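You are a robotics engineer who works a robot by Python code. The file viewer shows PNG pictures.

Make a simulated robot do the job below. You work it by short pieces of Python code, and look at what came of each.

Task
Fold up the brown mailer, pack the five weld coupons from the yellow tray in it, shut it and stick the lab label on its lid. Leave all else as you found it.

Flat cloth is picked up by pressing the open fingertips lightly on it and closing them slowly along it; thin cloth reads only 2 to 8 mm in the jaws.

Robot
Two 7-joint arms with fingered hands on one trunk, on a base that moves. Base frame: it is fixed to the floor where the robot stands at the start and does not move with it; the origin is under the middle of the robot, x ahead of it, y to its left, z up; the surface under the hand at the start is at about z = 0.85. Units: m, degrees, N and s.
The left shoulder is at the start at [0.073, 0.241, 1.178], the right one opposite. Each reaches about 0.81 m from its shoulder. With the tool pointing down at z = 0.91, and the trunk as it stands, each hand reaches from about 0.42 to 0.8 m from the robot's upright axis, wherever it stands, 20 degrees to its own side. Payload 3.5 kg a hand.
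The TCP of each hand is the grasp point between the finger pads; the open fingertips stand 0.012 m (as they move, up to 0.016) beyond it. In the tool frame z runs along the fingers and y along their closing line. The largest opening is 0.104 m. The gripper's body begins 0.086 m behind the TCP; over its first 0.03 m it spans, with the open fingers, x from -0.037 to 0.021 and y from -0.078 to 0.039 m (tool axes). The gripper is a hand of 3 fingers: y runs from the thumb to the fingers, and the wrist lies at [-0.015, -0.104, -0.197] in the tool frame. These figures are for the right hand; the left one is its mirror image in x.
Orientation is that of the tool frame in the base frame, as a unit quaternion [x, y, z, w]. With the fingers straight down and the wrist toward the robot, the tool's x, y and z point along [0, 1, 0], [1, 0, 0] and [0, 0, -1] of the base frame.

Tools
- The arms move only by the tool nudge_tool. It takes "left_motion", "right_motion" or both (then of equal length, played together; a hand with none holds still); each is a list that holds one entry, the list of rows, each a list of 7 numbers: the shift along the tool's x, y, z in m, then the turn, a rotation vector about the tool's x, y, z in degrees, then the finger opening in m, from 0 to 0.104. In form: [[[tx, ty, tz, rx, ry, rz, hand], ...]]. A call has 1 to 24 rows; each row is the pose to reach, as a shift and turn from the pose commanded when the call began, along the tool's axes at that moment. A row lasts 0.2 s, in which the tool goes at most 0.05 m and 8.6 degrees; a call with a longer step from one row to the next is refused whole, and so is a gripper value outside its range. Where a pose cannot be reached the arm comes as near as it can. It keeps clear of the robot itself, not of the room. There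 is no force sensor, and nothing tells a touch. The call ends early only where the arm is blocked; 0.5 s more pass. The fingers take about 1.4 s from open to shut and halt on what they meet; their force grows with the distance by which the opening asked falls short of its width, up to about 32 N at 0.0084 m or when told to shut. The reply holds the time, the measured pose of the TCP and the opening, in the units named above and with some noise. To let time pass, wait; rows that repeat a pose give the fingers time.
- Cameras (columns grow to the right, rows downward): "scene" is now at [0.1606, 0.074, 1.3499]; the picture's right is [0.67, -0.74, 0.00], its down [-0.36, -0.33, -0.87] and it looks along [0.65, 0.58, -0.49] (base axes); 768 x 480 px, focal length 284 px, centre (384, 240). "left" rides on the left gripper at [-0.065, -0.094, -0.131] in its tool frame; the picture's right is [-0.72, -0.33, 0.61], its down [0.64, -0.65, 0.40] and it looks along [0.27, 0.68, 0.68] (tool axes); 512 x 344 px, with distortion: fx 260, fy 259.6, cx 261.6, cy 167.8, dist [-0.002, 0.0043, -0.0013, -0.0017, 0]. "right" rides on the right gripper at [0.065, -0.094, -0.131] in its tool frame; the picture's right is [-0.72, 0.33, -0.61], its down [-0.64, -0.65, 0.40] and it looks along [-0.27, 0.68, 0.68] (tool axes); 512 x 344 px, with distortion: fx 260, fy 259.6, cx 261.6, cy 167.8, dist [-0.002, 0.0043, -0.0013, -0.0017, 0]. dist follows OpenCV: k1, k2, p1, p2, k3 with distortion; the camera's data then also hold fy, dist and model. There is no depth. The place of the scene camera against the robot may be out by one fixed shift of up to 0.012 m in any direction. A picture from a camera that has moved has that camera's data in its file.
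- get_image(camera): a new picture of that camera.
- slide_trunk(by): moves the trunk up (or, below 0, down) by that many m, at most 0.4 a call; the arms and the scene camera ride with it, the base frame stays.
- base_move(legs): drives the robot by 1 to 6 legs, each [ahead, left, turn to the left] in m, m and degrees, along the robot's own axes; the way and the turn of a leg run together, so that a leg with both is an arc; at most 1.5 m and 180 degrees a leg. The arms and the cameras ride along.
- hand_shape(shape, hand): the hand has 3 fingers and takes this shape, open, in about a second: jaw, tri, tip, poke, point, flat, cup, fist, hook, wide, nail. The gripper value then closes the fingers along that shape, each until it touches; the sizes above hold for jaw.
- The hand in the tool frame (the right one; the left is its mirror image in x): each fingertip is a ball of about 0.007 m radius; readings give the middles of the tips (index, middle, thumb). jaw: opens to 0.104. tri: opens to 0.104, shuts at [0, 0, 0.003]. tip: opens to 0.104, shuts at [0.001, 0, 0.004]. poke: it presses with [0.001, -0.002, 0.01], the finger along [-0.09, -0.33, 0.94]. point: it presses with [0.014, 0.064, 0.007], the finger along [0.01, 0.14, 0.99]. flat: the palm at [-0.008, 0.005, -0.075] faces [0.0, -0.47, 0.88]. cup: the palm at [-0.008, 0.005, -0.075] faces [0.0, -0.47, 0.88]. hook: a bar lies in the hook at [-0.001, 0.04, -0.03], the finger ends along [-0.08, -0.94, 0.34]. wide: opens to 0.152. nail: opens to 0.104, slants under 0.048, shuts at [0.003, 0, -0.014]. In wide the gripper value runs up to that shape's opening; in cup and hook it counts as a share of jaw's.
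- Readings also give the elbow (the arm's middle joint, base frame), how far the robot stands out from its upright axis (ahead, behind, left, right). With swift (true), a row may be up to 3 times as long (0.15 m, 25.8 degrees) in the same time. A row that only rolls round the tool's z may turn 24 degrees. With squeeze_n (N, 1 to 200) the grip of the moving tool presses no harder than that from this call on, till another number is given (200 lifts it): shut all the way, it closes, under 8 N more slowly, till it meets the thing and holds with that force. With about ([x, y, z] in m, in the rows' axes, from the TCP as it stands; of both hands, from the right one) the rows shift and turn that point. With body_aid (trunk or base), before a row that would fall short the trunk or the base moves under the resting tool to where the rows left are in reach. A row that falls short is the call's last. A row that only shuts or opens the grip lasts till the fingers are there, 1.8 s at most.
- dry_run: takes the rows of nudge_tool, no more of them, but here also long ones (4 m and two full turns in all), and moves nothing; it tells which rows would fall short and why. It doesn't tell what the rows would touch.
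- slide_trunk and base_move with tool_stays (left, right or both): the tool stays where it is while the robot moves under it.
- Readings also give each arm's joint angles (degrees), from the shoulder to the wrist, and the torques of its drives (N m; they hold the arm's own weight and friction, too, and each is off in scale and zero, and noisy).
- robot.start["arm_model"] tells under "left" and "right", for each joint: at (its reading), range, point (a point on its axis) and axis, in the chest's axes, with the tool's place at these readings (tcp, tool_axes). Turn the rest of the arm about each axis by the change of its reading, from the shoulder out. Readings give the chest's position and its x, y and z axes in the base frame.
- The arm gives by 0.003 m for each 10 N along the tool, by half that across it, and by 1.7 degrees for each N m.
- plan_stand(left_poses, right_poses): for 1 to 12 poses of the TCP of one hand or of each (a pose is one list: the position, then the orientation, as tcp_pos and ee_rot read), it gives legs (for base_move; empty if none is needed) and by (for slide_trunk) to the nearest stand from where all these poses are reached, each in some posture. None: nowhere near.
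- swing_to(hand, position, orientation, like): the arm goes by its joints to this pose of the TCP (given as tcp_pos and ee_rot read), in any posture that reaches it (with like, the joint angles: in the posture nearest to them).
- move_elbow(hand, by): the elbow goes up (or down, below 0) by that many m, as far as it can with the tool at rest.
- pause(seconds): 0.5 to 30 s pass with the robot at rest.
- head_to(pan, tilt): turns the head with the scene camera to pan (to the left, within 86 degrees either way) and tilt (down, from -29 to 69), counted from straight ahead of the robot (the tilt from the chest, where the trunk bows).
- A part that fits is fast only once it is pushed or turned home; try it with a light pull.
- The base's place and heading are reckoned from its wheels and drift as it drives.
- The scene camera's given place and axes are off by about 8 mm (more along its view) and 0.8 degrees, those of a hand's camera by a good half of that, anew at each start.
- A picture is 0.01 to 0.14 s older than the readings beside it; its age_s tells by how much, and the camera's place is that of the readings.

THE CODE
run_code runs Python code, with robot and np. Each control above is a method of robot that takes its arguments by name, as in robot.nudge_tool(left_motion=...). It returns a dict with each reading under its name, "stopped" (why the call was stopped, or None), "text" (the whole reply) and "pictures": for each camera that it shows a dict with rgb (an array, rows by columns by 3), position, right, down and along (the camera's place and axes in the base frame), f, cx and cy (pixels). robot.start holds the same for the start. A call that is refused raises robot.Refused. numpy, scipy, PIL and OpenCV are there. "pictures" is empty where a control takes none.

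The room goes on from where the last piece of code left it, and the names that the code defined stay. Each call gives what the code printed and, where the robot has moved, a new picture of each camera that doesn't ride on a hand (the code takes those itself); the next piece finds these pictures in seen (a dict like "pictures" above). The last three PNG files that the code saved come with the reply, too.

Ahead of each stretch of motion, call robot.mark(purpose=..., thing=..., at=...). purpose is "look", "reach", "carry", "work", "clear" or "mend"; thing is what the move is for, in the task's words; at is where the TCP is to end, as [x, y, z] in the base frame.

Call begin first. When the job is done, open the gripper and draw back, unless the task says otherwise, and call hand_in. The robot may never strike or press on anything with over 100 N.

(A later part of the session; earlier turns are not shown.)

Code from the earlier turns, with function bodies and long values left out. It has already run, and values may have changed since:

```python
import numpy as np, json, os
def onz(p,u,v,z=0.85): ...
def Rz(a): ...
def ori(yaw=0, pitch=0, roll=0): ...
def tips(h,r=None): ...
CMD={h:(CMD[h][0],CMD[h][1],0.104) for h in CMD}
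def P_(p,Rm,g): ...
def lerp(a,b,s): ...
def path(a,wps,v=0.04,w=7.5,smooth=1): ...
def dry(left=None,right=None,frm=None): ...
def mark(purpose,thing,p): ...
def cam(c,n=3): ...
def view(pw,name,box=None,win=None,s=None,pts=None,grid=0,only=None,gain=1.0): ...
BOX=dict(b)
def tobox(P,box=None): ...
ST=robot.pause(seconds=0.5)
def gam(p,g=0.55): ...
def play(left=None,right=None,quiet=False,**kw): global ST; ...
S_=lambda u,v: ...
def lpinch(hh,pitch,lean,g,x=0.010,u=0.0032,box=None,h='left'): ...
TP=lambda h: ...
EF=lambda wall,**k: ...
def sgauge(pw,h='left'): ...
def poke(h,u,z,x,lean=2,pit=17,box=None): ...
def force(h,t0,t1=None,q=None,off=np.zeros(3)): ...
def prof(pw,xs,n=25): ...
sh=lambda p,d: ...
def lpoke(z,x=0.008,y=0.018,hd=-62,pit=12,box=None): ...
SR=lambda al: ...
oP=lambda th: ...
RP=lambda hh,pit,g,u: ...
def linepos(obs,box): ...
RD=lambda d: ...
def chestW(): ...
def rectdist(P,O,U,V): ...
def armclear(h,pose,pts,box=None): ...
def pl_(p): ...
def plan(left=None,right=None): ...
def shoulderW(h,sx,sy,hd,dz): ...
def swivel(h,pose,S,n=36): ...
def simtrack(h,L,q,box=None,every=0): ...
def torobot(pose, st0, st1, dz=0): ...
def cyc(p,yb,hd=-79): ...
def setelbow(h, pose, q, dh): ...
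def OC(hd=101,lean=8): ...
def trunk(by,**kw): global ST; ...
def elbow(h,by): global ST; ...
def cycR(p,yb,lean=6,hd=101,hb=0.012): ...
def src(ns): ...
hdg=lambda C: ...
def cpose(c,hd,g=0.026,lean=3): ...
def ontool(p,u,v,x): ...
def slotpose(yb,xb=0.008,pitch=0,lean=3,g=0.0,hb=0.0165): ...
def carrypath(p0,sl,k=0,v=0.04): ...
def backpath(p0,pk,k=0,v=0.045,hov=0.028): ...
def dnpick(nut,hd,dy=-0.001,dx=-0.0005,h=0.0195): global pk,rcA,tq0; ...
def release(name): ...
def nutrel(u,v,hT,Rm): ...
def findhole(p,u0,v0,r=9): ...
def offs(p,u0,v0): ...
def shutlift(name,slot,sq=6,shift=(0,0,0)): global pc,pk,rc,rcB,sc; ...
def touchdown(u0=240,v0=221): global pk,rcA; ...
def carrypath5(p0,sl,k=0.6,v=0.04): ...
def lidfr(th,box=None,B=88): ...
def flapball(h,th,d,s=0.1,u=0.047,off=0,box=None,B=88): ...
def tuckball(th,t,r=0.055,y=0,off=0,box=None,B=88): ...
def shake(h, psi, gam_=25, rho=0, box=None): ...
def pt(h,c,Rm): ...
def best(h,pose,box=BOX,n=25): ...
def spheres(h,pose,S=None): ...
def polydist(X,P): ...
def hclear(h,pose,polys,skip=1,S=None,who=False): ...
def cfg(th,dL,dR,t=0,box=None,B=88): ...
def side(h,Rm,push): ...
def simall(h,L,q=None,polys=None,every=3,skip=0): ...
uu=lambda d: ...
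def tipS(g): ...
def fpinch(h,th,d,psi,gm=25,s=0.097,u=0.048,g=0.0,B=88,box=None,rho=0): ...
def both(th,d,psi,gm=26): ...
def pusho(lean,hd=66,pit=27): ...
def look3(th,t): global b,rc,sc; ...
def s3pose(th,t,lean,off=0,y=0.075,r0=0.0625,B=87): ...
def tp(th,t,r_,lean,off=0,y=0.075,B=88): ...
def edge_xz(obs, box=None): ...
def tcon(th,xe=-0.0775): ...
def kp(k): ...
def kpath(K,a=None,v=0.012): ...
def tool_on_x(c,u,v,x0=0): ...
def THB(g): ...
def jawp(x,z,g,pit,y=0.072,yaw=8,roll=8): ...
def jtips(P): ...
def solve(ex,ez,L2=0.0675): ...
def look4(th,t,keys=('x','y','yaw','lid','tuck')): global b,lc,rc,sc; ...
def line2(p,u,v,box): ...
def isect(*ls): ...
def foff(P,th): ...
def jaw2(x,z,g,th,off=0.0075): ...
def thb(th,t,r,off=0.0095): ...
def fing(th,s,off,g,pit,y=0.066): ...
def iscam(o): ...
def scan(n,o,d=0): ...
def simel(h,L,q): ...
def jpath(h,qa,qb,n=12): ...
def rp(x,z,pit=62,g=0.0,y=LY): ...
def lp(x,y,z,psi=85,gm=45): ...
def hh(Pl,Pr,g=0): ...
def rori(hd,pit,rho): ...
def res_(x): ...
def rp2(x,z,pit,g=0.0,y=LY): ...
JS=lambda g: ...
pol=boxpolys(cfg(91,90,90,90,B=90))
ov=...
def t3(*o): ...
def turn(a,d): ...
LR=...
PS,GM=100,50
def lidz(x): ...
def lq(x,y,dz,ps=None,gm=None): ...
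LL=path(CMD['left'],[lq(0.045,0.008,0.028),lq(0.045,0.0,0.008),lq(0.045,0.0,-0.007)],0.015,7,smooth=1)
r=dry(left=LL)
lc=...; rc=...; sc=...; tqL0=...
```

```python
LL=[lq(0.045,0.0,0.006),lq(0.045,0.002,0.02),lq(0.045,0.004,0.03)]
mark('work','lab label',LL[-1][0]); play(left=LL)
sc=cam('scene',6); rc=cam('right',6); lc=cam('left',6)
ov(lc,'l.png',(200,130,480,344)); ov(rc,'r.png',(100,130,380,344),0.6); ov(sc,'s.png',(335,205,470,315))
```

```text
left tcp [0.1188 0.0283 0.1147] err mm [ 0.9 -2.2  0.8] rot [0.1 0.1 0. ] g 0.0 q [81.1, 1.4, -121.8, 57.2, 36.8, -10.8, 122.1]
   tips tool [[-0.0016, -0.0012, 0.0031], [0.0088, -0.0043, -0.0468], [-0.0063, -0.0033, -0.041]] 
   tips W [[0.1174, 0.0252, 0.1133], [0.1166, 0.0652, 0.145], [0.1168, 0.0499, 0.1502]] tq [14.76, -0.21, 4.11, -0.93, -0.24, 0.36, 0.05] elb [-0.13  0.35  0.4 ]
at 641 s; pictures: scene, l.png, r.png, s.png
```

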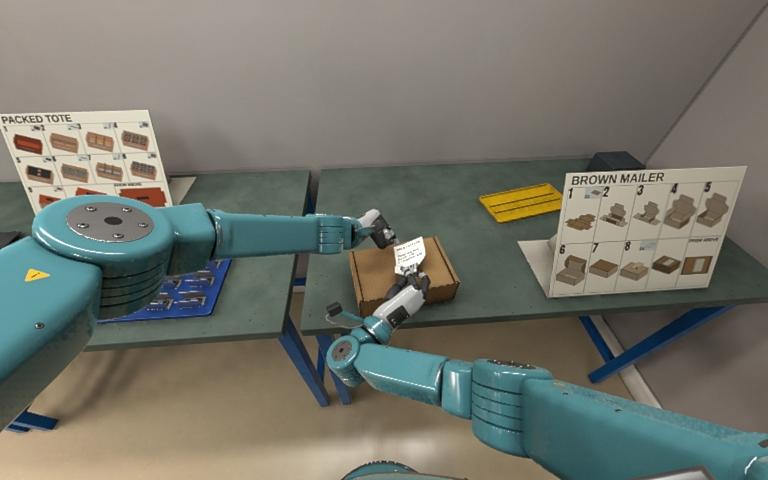

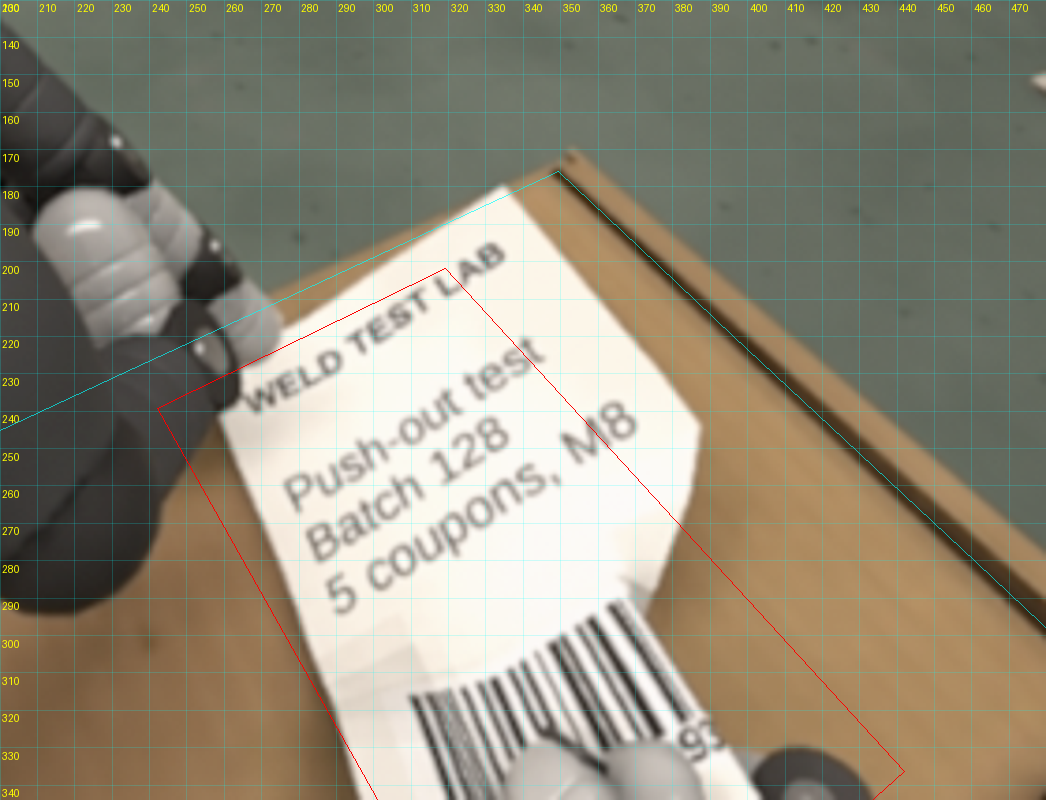

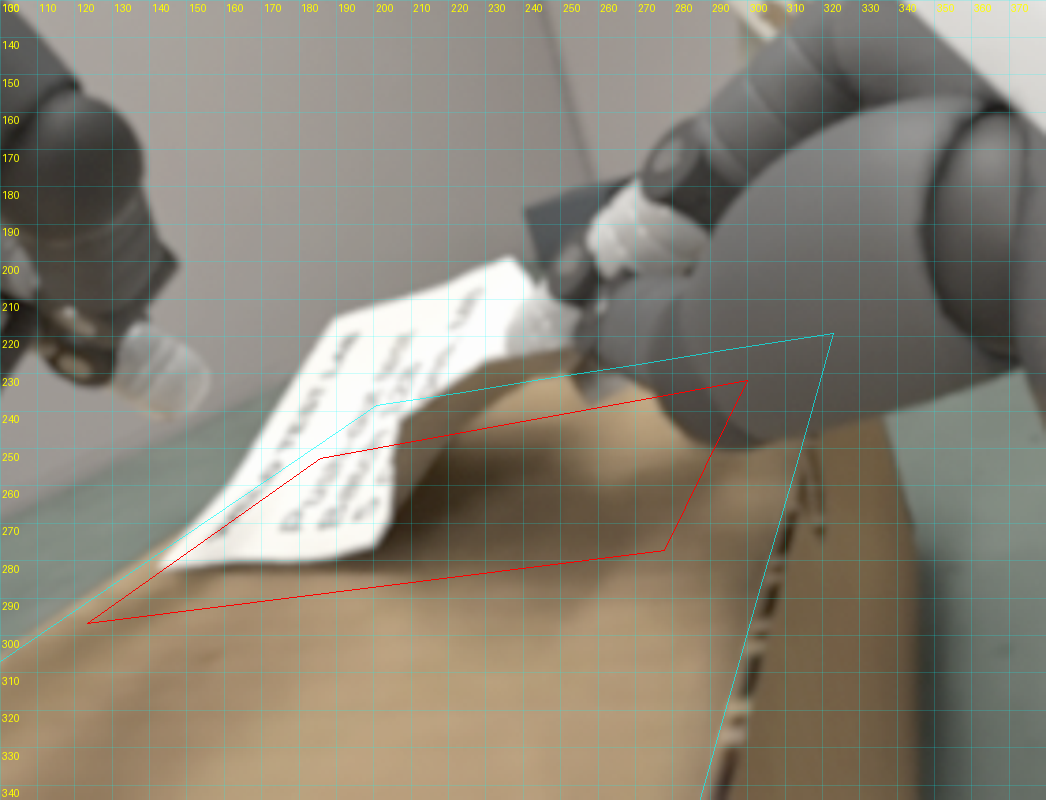

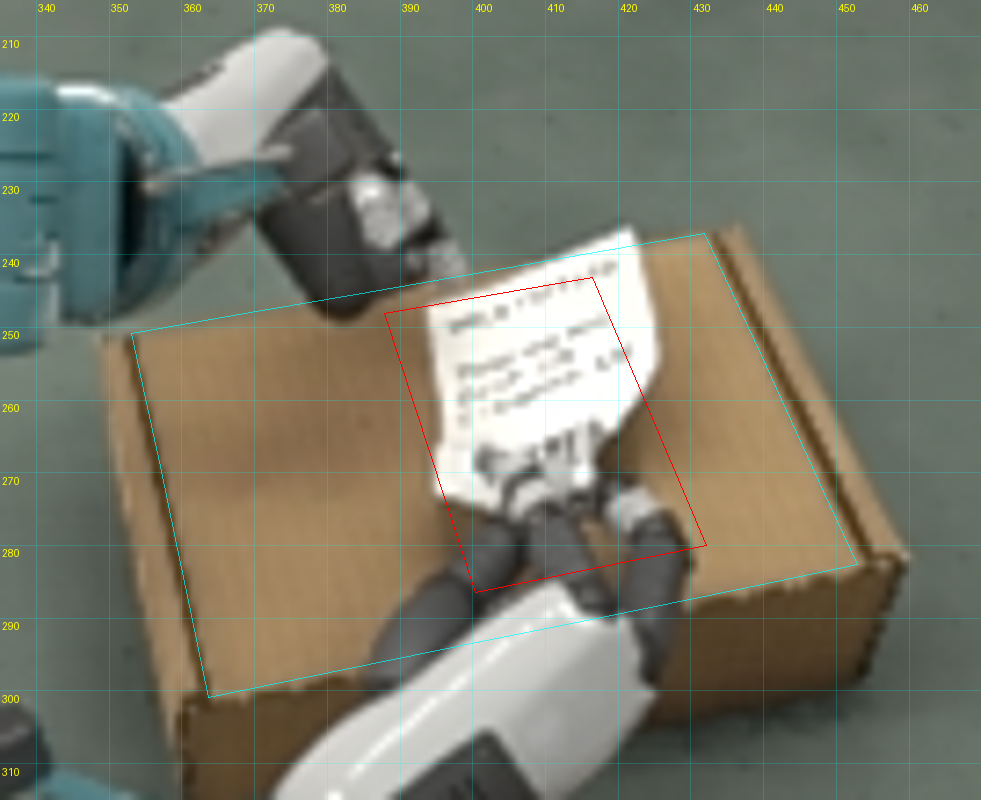

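```python
c=CMD['right']; piv=c[0].copy()
LR=[turn(4,[0.001,-0.001,0.001]),turn(8.5,[0.002,-0.002,0.0])]
mark('carry','lab label',LR[-1][0]); play(right=LR)
sc=cam('scene',6); rc=cam('right',6); lc=cam('left',6)
ov(lc,'l.png',(200,130,480,344)); ov(rc,'r.png',(100,130,380,344),0.6); ov(sc,'s.png',(335,205,470,315))
```

```text
right tcp [0.0371 0.0058 0.1056] err mm [ 2.8  1.8 -0.5] rot [ 0.   0.2 -0.2] g 0.0002 q [30.1, 2.1, -77.5, 60.0, 118.3, 107.1, -13.0]
   tips tool [[0.005, -0.0067, -0.0001], [-0.0121, 0.0062, 0.004], [-0.0023, 0.004, -0.0009]] 
   tips W [[0.0386, 0.014, 0.1062], [0.0373, -0.0062, 0.0981], [0.0355, 0.0014, 0.106]] tq [6.0, -2.8, 0.82, 4.22, -0.78, 0.33, 0.06] elb [-0.27 -0.1   0.21]
at 641 s; pictures: scene, l.png, r.png, s.png
```

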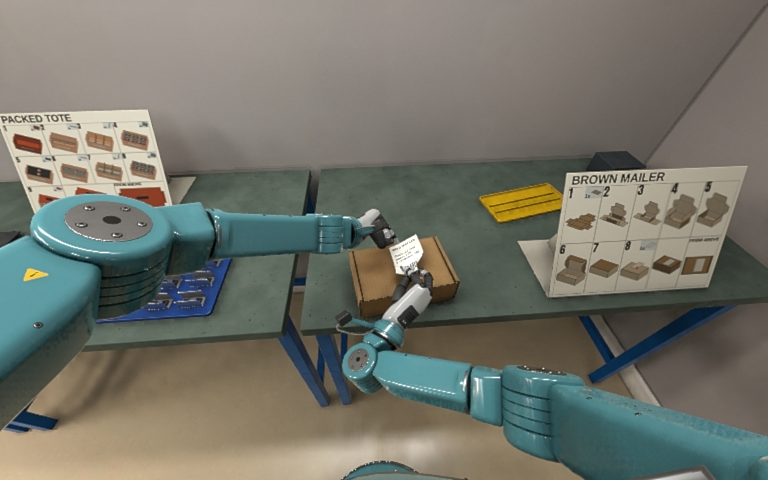

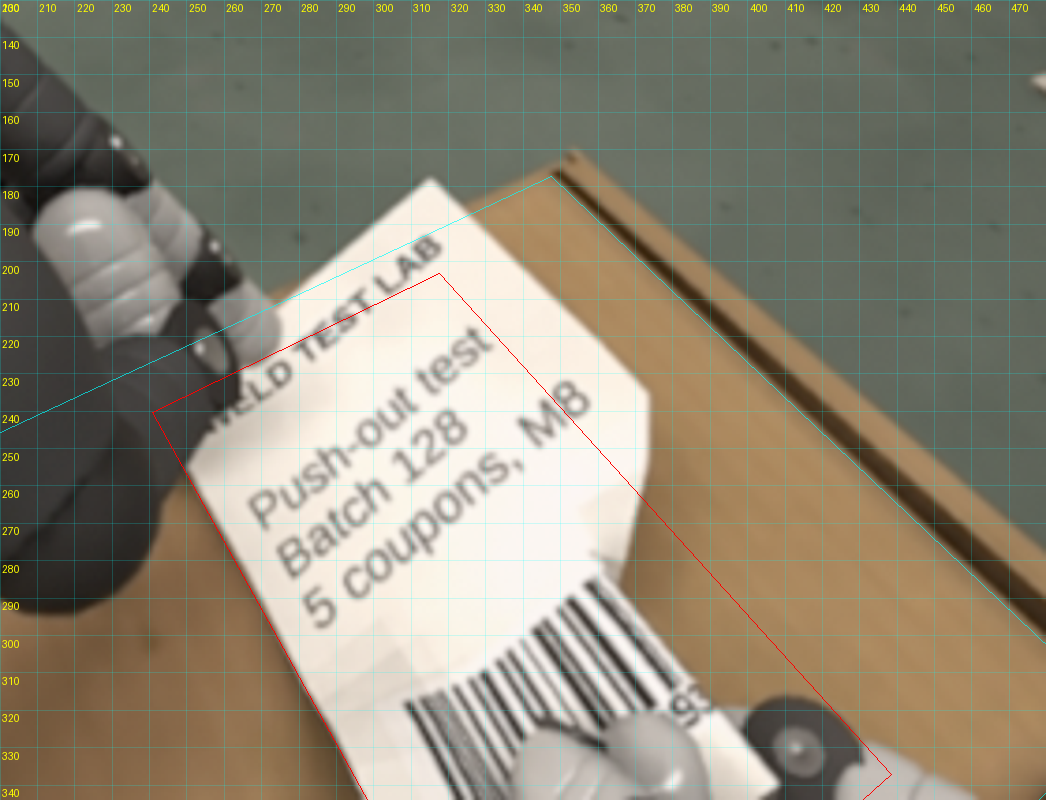

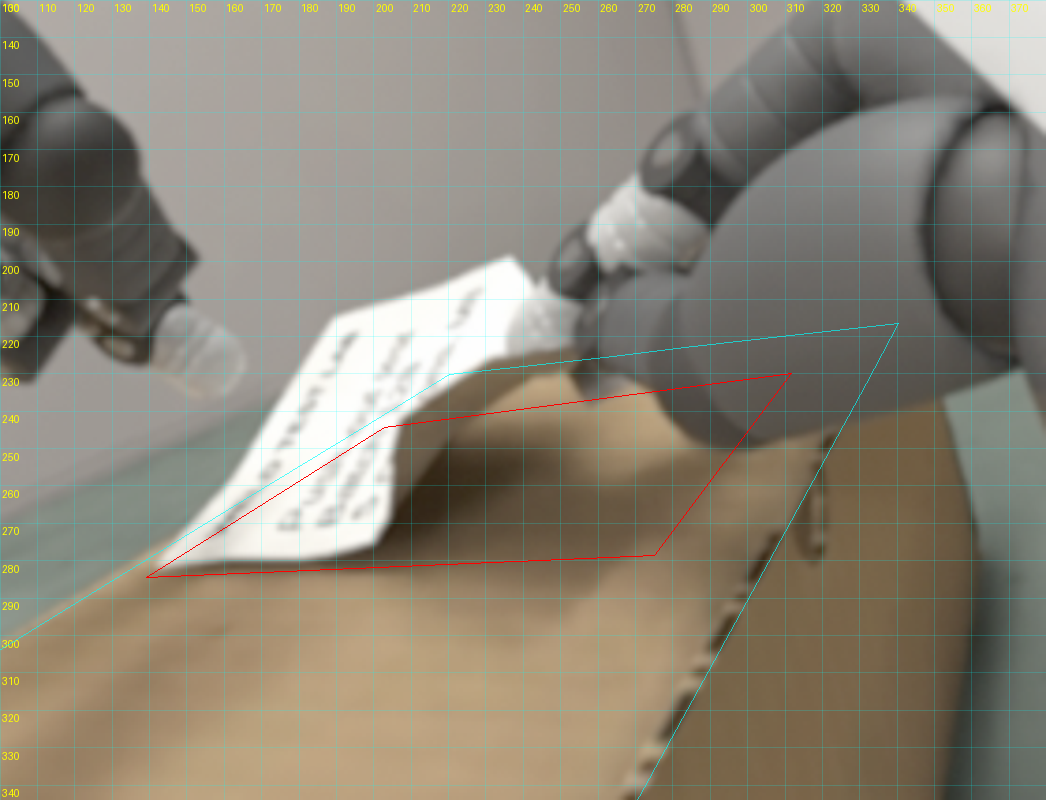

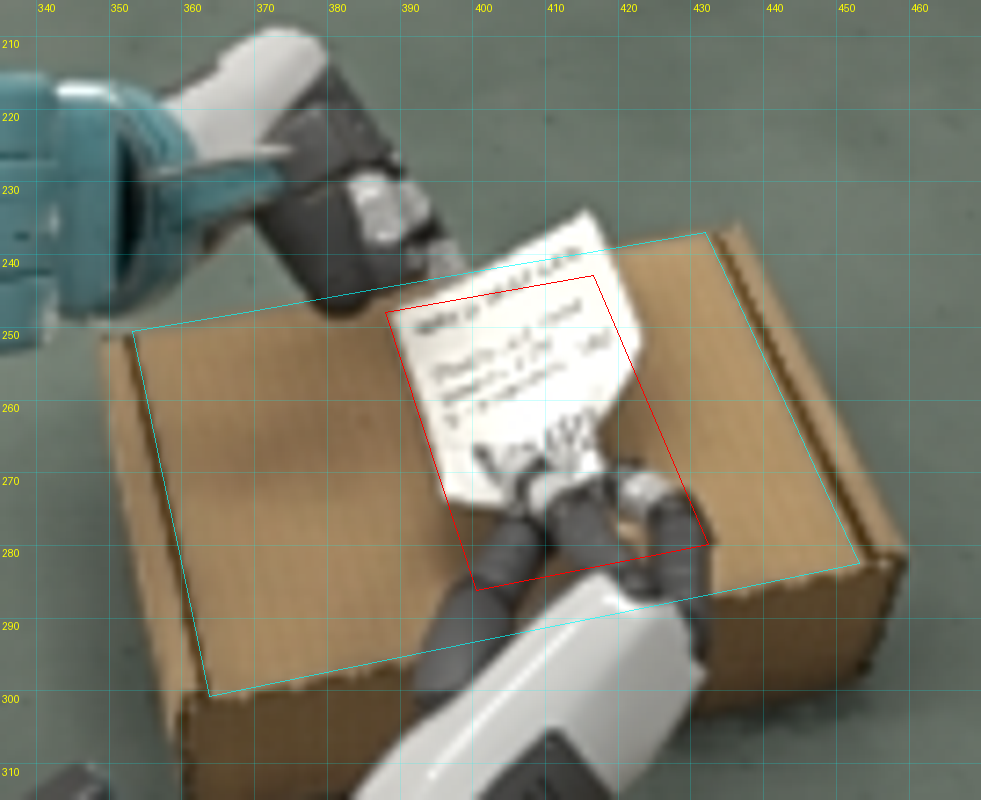

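```python
LL=[lq(0.045,0.011,0.02),lq(0.045,0.0115,0.008),lq(0.045,0.012,0.001),lq(0.045,0.012,-0.003)]
mark('work','lab label',LL[-1][0]); play(left=LL); print(force('left',tqL0),tobox(tips('left')[0]))
sc=cam('scene',6); rc=cam('right',6); lc=cam('left',6)
ov(lc,'l.png',(200,130,480,344)); ov(rc,'r.png',(100,130,380,344),0.6); ov(sc,'s.png',(335,205,470,315))
```

```text
left tcp [0.1184 0.0351 0.0857] err mm [ 1.4 -3.3  4.8] rot [-0.1 -0.1 -0.1] g 0.0 q [76.2, 0.8, -120.4, 51.7, 34.5, -7.8, 120.4]
   tips tool [[-0.0031, -0.0019, 0.0024], [0.0088, -0.0043, -0.0468], [-0.0063, -0.0033, -0.041]] 
   tips W [[0.1163, 0.0313, 0.0859], [0.1163, 0.0722, 0.1158], [0.1163, 0.0569, 0.1211]] tq [10.98, -0.35, 1.76, -1.1, -0.17, -0.2, -0.21] elb [-0.14  0.35  0.38]
(array([  4.4,  -4.4, -11.4]), array([-0.4,  0.3,  1. ,  0.2, -0.2, -0.5,  0.1])) [0.0440871  0.00845392 0.08585589]
at 643 s; pictures: scene, l.png, r.png, s.png
```

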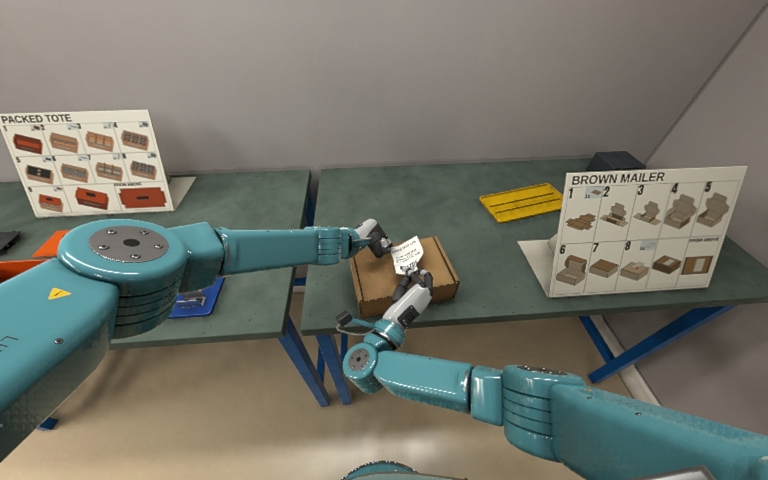

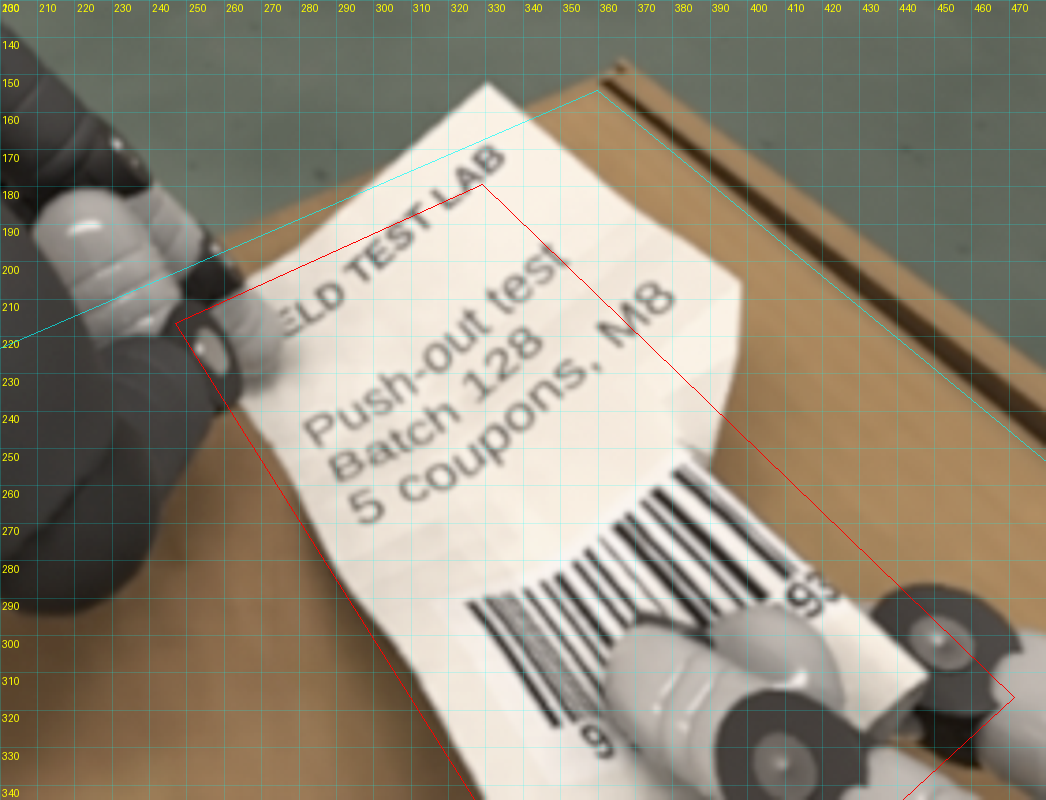

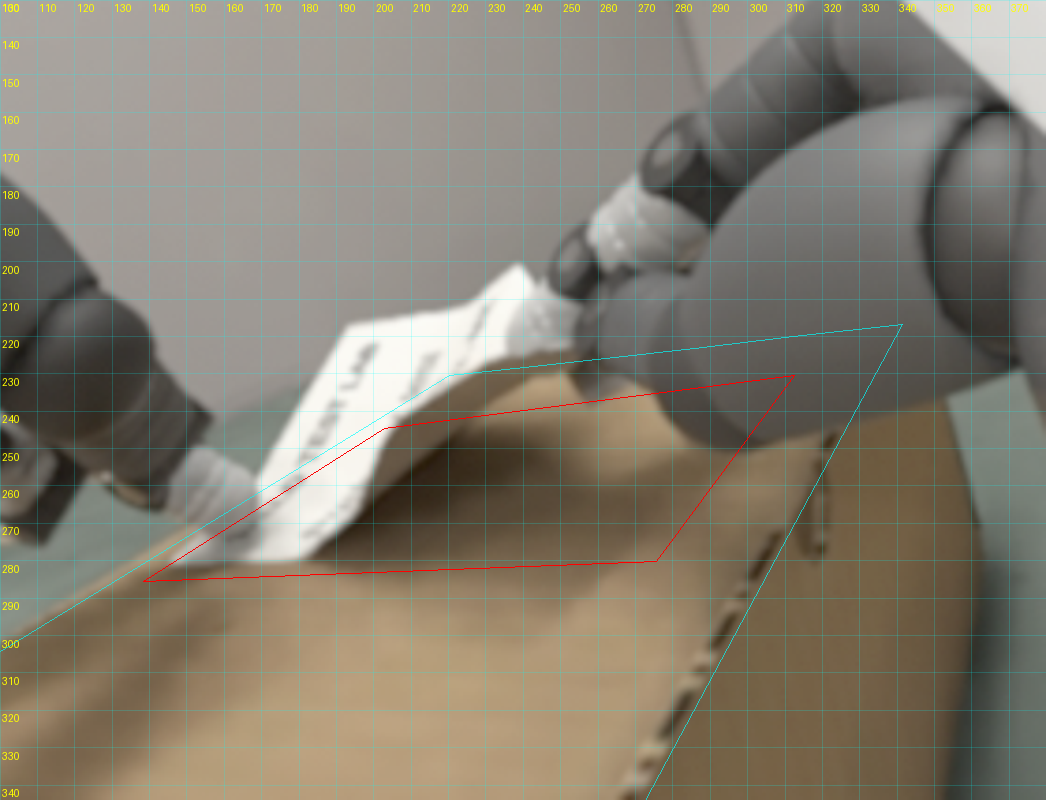

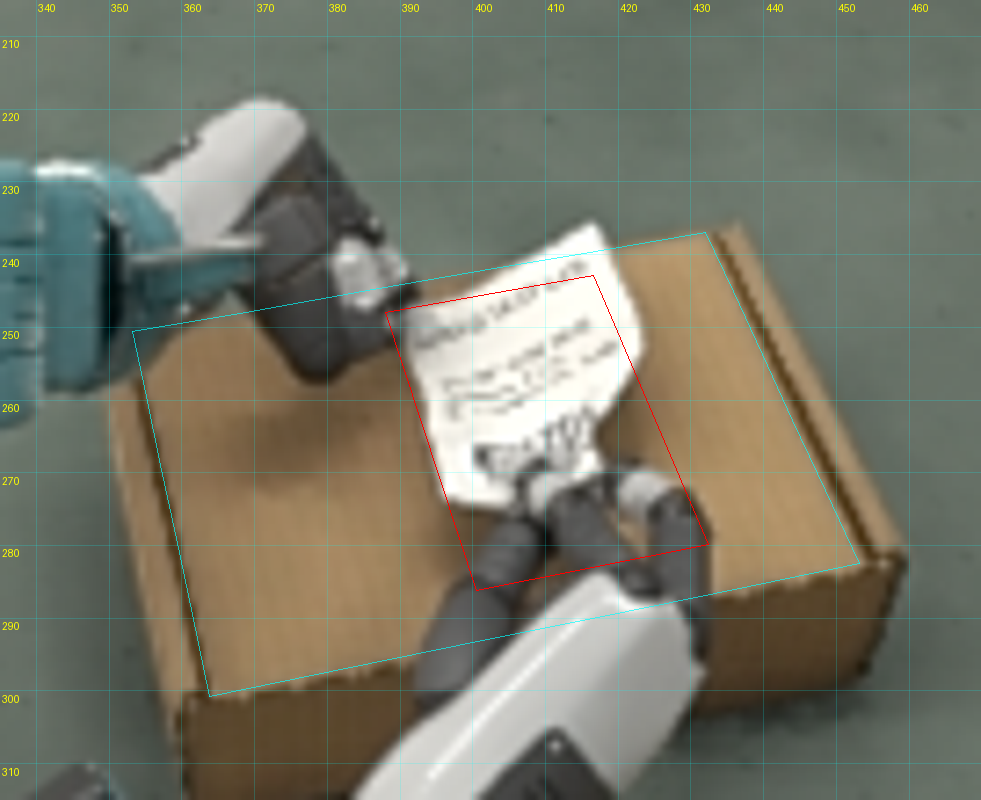

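```python
c=CMD['right']; print(hclear('right',(c[0],c[1],0.026),pol,0,JS(0.026),True))
mark('clear','lab label',c[0]); play(right=[(c[0],c[1],0.026)])
sc=cam('scene',6); rc=cam('right',6); lc=cam('left',6)
ov(lc,'l.png',(200,130,512,344)); ov(rc,'r.png',(100,130,380,344),0.6); ov(sc,'s.png',(335,205,470,315))
```

```text
(0.0053, 'F', 7)
right tcp [0.0346 0.0044 0.1045] err mm [ 0.3  0.4 -1.6] rot [0.  0.1 0.1] g 0.0231 q [30.1, 2.3, -77.6, 60.3, 118.3, 107.0, -13.1]
   tips tool [[0.0059, 0.0168, 0.0035], [-0.0106, 0.0176, 0.0038], [0.001, -0.0161, 0.0007]] 
   tips W [[0.0394, -0.0075, 0.1174], [0.035, -0.0165, 0.1043], [0.0359, 0.0185, 0.0967]] tq [6.55, -2.68, 1.66, 4.49, -0.7, 0.58, 0.08] elb [-0.27 -0.1   0.21]
at 645 s; pictures: scene, l.png, r.png, s.png
```

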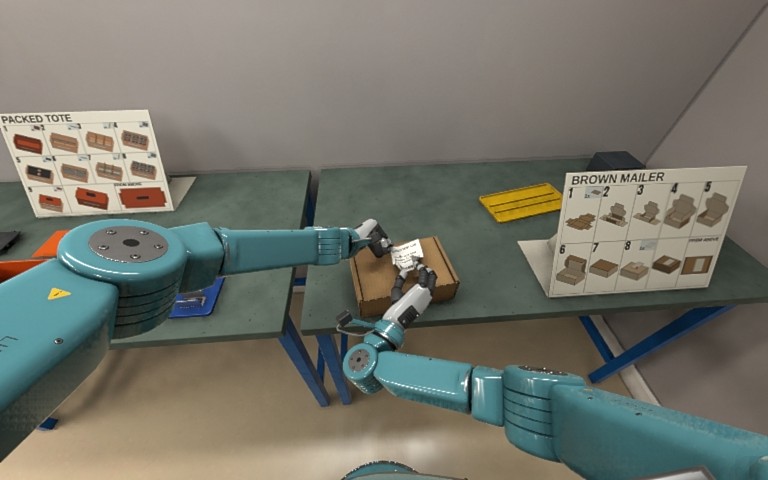

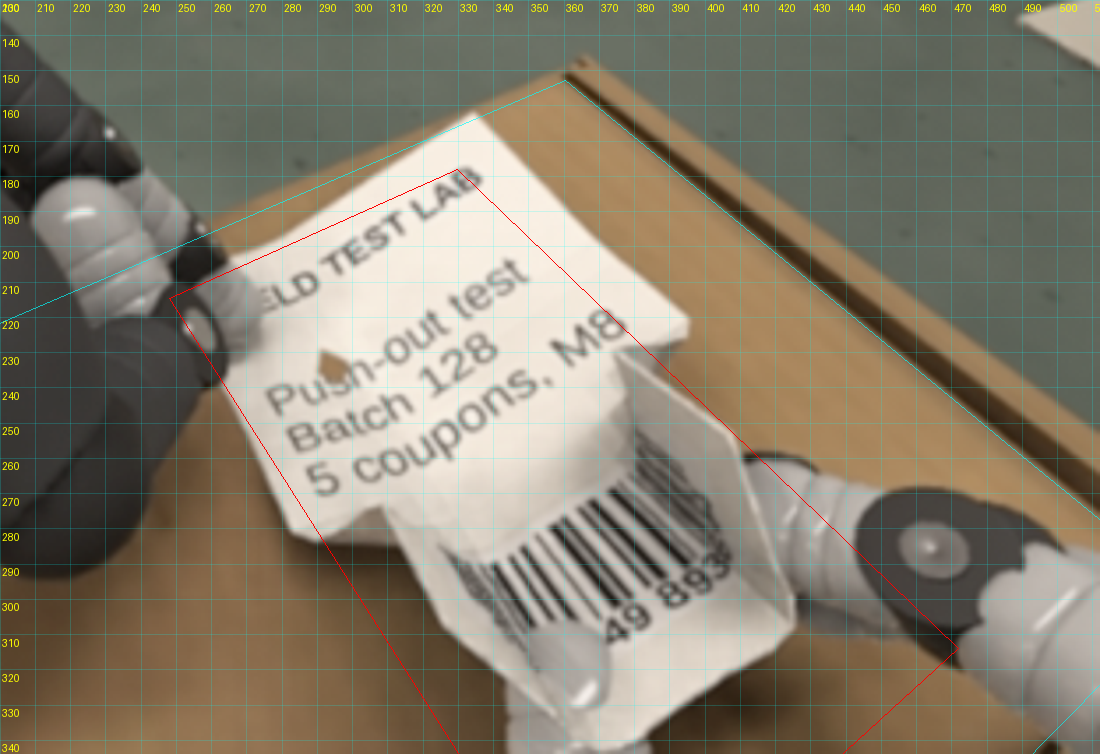

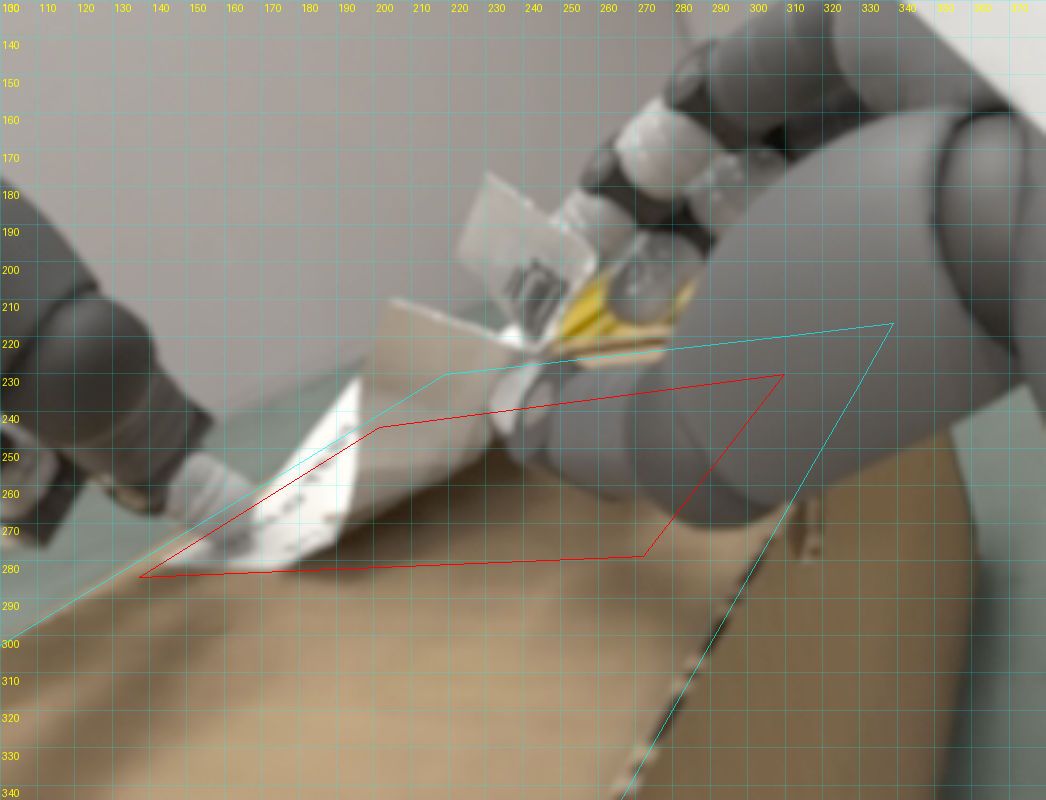

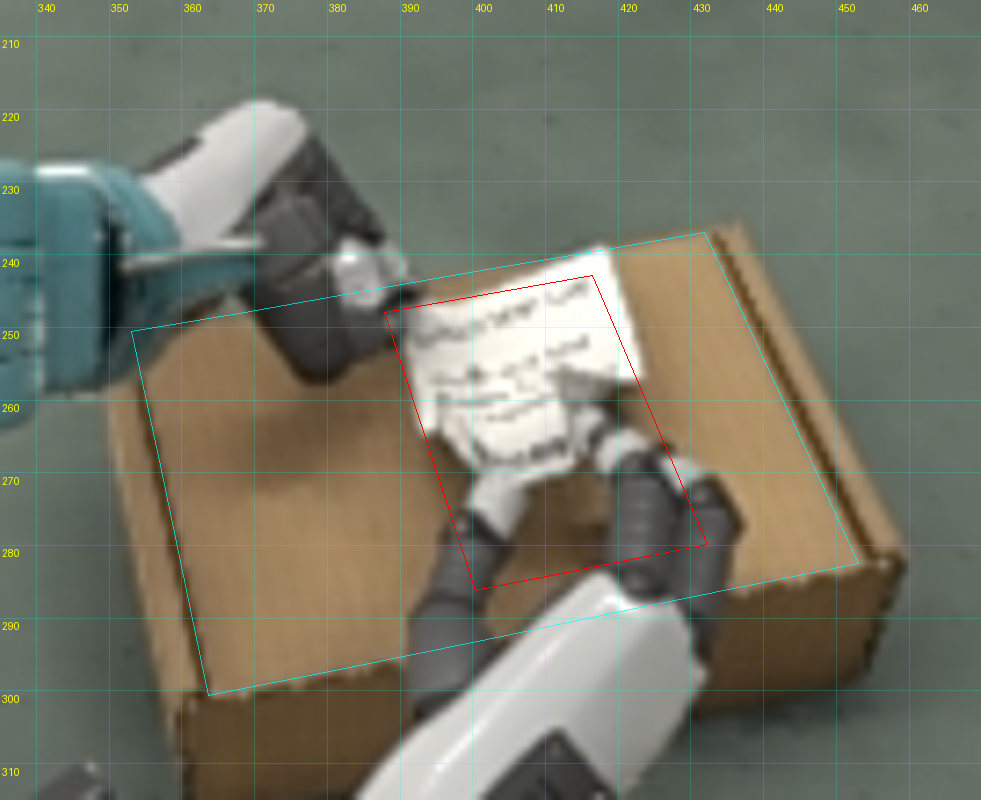

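```python
c=CMD['right']; ex=Rz(BOX['yaw'])@np.array([1.,0,0])
LR=[(c[0]-ex*d+[0,0,dz],c[1],g_) for d,dz,g_ in((0.006,0.001,0.03),(0.014,0.002,0.034),(0.024,0.003,0.036),(0.036,0.005,0.036),(0.05,0.008,0.036))]
print([hclear('right',P,pol,0,JS(P[2])) for P in LR]); r=dry(right=LR)
if 'every row' in r['text']:
    mark('clear','lab label',LR[-1][0]); play(right=LR)
    sc=cam('scene',6); rc=cam('right',6); lc=cam('left',6)
    ov(lc,'l.png',(200,130,512,344)); ov(rc,'r.png',(80,130,360,344),0.6); ov(sc,'s.png',(335,205,470,315))
```

```text
[0.00823433276015021, 0.009593791488711532, 0.008316191109309519, 0.011434003188456244, 0.017124688767580755]
every row is in reach
right fingertips at the last pose, as now bent (base frame): [[0.158, 0.56, 0.976], [0.157, 0.55, 0.963], [0.146, 0.583, 0.955]]
right tcp [-0.0148 -0.0018  0.1128] err mm [ 0.5  0.1 -1.3] rot [-0.   0.1  0. ] g 0.036 q [18.6, 5.8, -69.3, 73.6, 104.0, 106.7, -20.7]
   tips tool [[0.007, 0.0246, 0.0039], [-0.0105, 0.0251, 0.0033], [-0.0006, -0.0256, 0.0031]] 
   tips W [[-0.0096, -0.0197, 0.1306], [-0.0151, -0.0289, 0.1168], [-0.0116, 0.0191, 0.098]] tq [5.09, -2.85, 0.62, 5.02, -0.73, 0.32, 0.13] elb [-0.32 -0.12  0.19]
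at 647 s; pictures: scene, l.png, r.png, s.png
```

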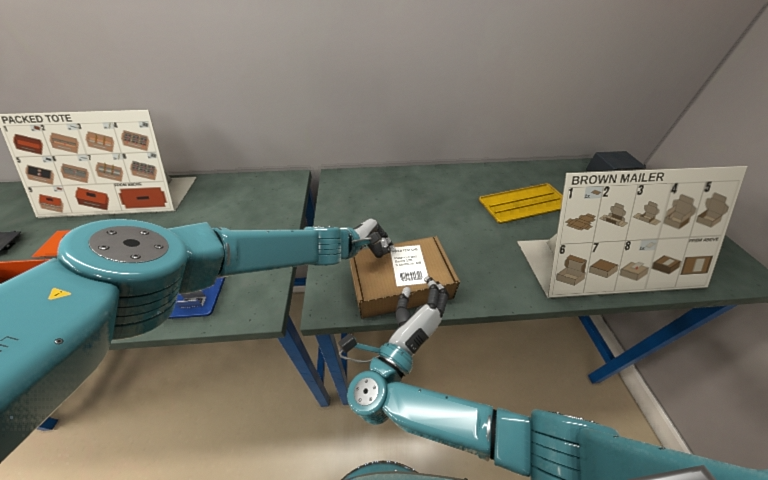

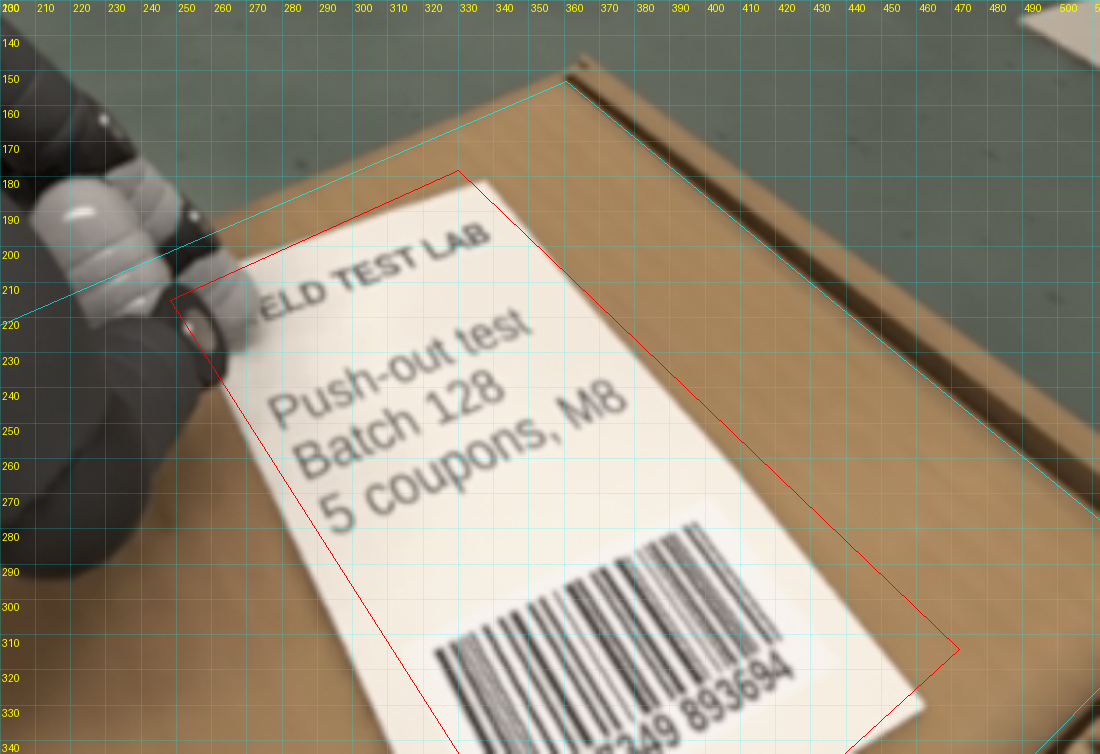

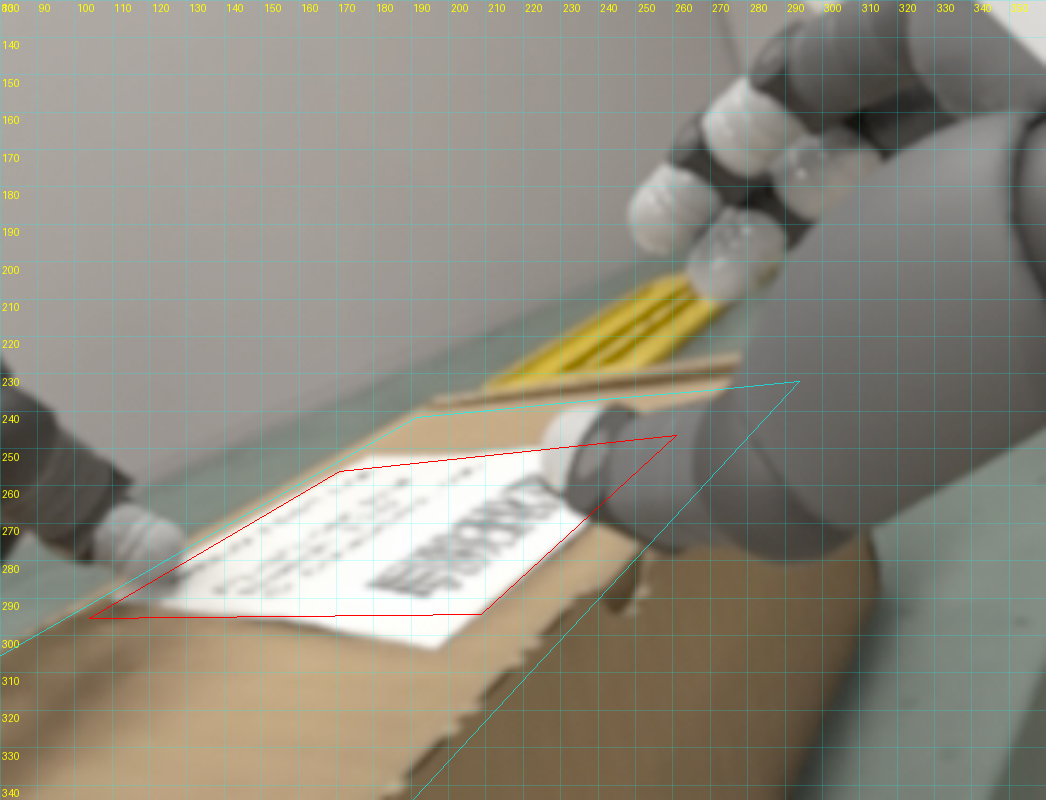

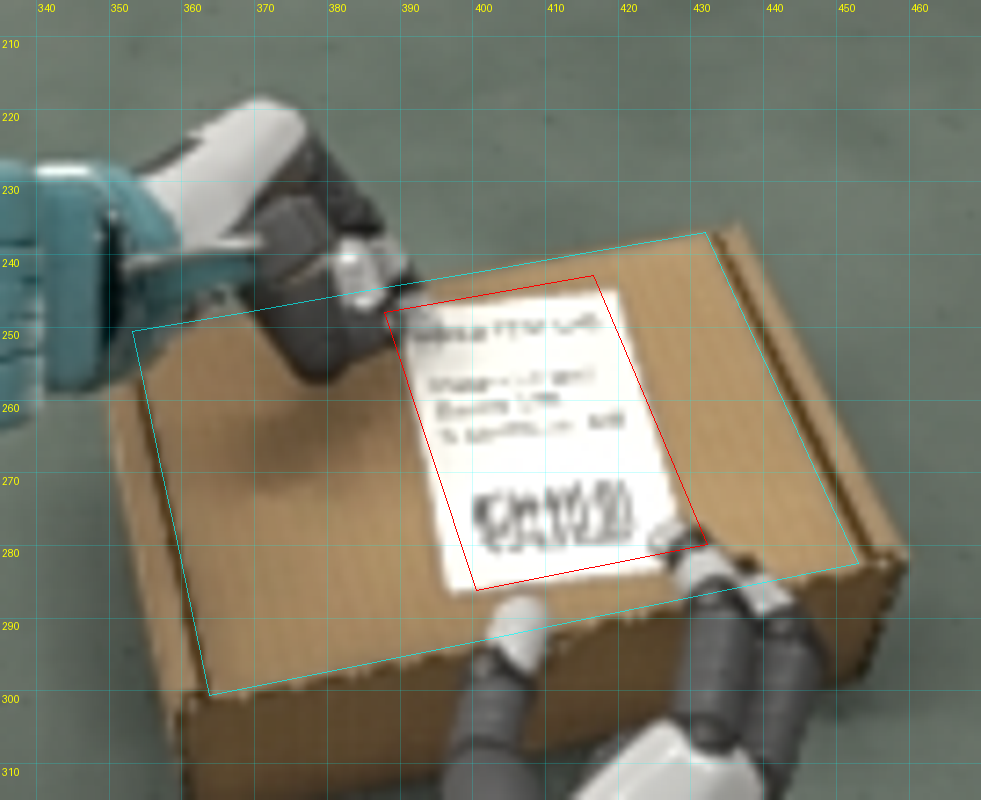

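```python
zl=lambda x:0.0787+0.001-(0.0745-x)*np.tan(np.radians(2))
def onlid(c_,u,v):
    P=tobox(onz(c_,u,v,0.078)); return tobox(onz(c_,u,v,zl(P[0])-0.002))
C4={'FR':[onlid(lc,337.5,181),onlid(sc,420,244.8)],'NR':[onlid(lc,462.5,330.5)],'NL':[onlid(rc,197,304),onlid(sc,396.7,286.5)],'left':[onlid(lc,262,237),onlid(lc,311,343)]}
for k,v in C4.items(): print(k,np.round(v,4).tolist())
print('lid front edge',[np.round(onlid(lc,u,v),4) for u,v in((490,344),(511,325))],[np.round(onlid(rc,u,v),4) for u,v in((190,335),(225,298))])
FRc=np.array([0.054,-0.065]); NLc=np.array([-0.055,0.026]); NRc=np.array([-0.063,-0.053])
a_=np.radians(-6); ux=np.array([np.cos(a_),np.sin(a_)]); uy=np.array([-np.sin(a_),np.cos(a_)]); LC=(FRc+NLc)/2; print(LC)
cells=[]
for i,rx_ in enumerate((0.045,0.015,-0.015,-0.045)):
    for ry_ in ((0.0267,0,-0.0267) if i%2==0 else (-0.0267,0,0.0267)): cells.append(LC+rx_*ux+ry_*uy)
print(np.round(cells,3).tolist())
```

```text
FR [[0.0554, -0.0602, 0.077], [0.0524, -0.0642, 0.0769]]
NR [[-0.0583, -0.0478, 0.0731]]
NL [[-0.0512, 0.0245, 0.073], [-0.0534, 0.0257, 0.0731]]
left [[0.0407, 0.0182, 0.0765], [-0.0239, 0.0256, 0.0742]]
lid front edge [array([-0.0687, -0.0544,  0.0727]), array([-0.0693, -0.0732,  0.0727])] [array([-0.0687,  0.0497,  0.0724]), array([-0.0681,  0.0171,  0.0724])]
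[-0.0005 -0.0195]
[[0.047, 0.002], [0.044, -0.024], [0.041, -0.051], [0.012, -0.048], [0.014, -0.021], [0.017, 0.005], [-0.013, 0.009], [-0.015, -0.018], [-0.018, -0.044], [-0.048, -0.041], [-0.045, -0.015], [-0.042, 0.012]]
at 647 s; pictures: none, as the robot has not moved
```

```python
LC=np.array([0.002,-0.0165]); cells=[]
for i,rx_ in enumerate((0.045,0.015,-0.015,-0.045)):
    for ry_ in ((0.0267,0,-0.0267) if i%2==0 else (-0.0267,0,0.0267)): cells.append(LC+rx_*ux+ry_*uy)
zc=lambda x:0.0853-(0.044-x)*np.tan(np.radians(2))
def ld(xy,dz,ps=84,gm=55): return lp(xy[0]+0.001,xy[1]+0.003,zc(xy[0])+dz,ps,gm)
LL=[ld((0.044,0.009),0.004,100,50)]; prev=None
for k,xy in enumerate(cells):
    if k==0: continue
    ps,gm=((93,52) if k==1 else (86,54) if k==2 else (84,55))
    if k==1: LL+=[ld((0.044,-0.008),0.008,96,51)]
    LL+=[ld(xy,0.007,ps,gm),ld(xy,-0.002,ps,gm),ld(xy,-0.0055,ps,gm),ld(xy,-0.0055,ps,gm),ld(xy,0.005,ps,gm)]
c=CMD['right']; RP_=P_(np.array([-0.03,-0.14,0.19]),ori(35,35),0.06)
LR=path(c,[(c[0]+[-0.03,-0.03,0.03],lerp(c,RP_,0.25)[1],0.045),RP_],0.03,7.5)
print(len(LL),len(LR)); LRf=LR+[LR[-1]]*(len(LL)-len(LR))
print('hands',min(hh(l,r_,r_[2]) for l,r_ in zip(LL,LRf)),'box',min(hclear('right',P,pol,0,JS(P[2])) for P in LR),min(hclear('left',P,pol,2) for P in LL))
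simall('left',LL,every=0); simall('right',LR,every=0)
r1=dry(LL[:20],LRf[:20]); r2=dry(left=[LL[i] for i in range(4,len(LL),5)])
```

```text
57 14
hands 0.0587 box 0.026143199161287017 0.021324906545906224
left 57 {'cl': (9,), 'bd': np.float64(0.281), 'mg': 11, 'e': np.float64(0.0002), 'dq': 13}
right 14 {'cl': (9,), 'bd': np.float64(0.191), 'mg': 10, 'e': np.float64(0.0001), 'dq': 11}
every row is in reach
left fingertips at the last pose, as now bent (base frame): [[0.249, 0.616, 0.929], [0.222, 0.643, 0.964], [0.232, 0.63, 0.967]]
right fingertips at the last pose, as now bent (base frame): [[0.194, 0.458, 1.05], [0.208, 0.449, 1.05], [0.176, 0.42, 1.022]]
every row is in reach
left fingertips at the last pose, as now bent (base frame): [[0.183, 0.617, 0.927], [0.156, 0.644, 0.962], [0.166, 0.632, 0.965]]
at 647 s; pictures: scene
```

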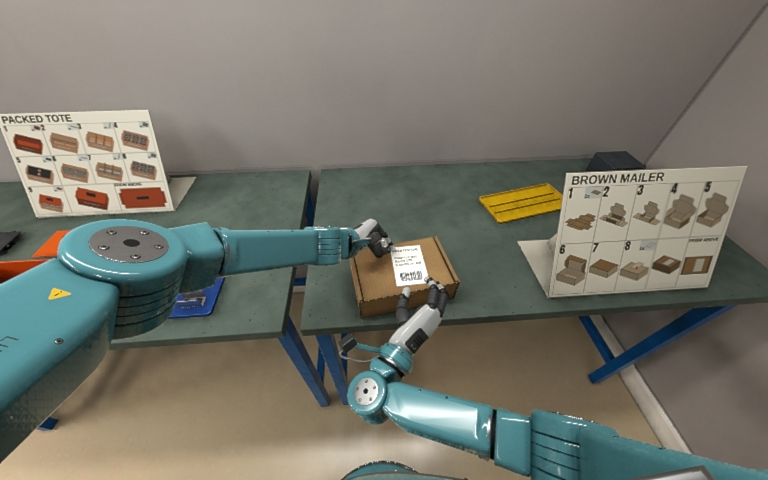

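```python
mark('work','lab label',LL[16][0]); play(LL[:17],LRf[:17])
sc=cam('scene',6); rc=cam('right',6); lc=cam('left',6)
ov(lc,'l.png',(200,130,512,344)); view(gam(rc,0.7),'r.png'); ov(sc,'s.png',(335,205,470,315))
```

```text
left tcp [ 0.0928 -0.0191  0.0902] err mm [ 0.2 -0.6 -0.4] rot [ 0.1 -0.1 -0.3] g 0.0 q [62.6, -5.3, -92.5, 57.4, 17.8, -43.8, 115.5]
   tips tool [[-0.0028, 0.0, 0.0029], [0.0088, -0.0043, -0.0468], [-0.0063, -0.0033, -0.041]] 
   tips W [[0.0937, -0.023, 0.0894], [0.0813, 0.0132, 0.1235], [0.0856, -0.002, 0.1274]] tq [13.74, -2.34, 4.12, 1.91, -0.48, 0.29, -0.05] elb [-0.17  0.31  0.33]
right tcp [-0.0283 -0.1397  0.1904] err mm [1.7 0.3 0.4] rot [ 0.2  0.1 -0.3] g 0.059 q [29.5, 83.6, -64.5, 121.4, 106.4, 13.2, -39.5]
   tips tool [[0.0055, 0.0368, 0.005], [-0.0114, 0.0366, 0.004], [0.0002, -0.038, 0.0036]] 
   tips W [[-0.0043, -0.1165, 0.2074], [0.0048, -0.1308, 0.2081], [-0.0524, -0.156, 0.1656]] tq [4.38, 7.02, 4.99, 2.62, 0.1, 0.96, 0.03] elb [-0.37 -0.41  0.43]
at 651 s; pictures: scene, l.png, r.png, s.png
```

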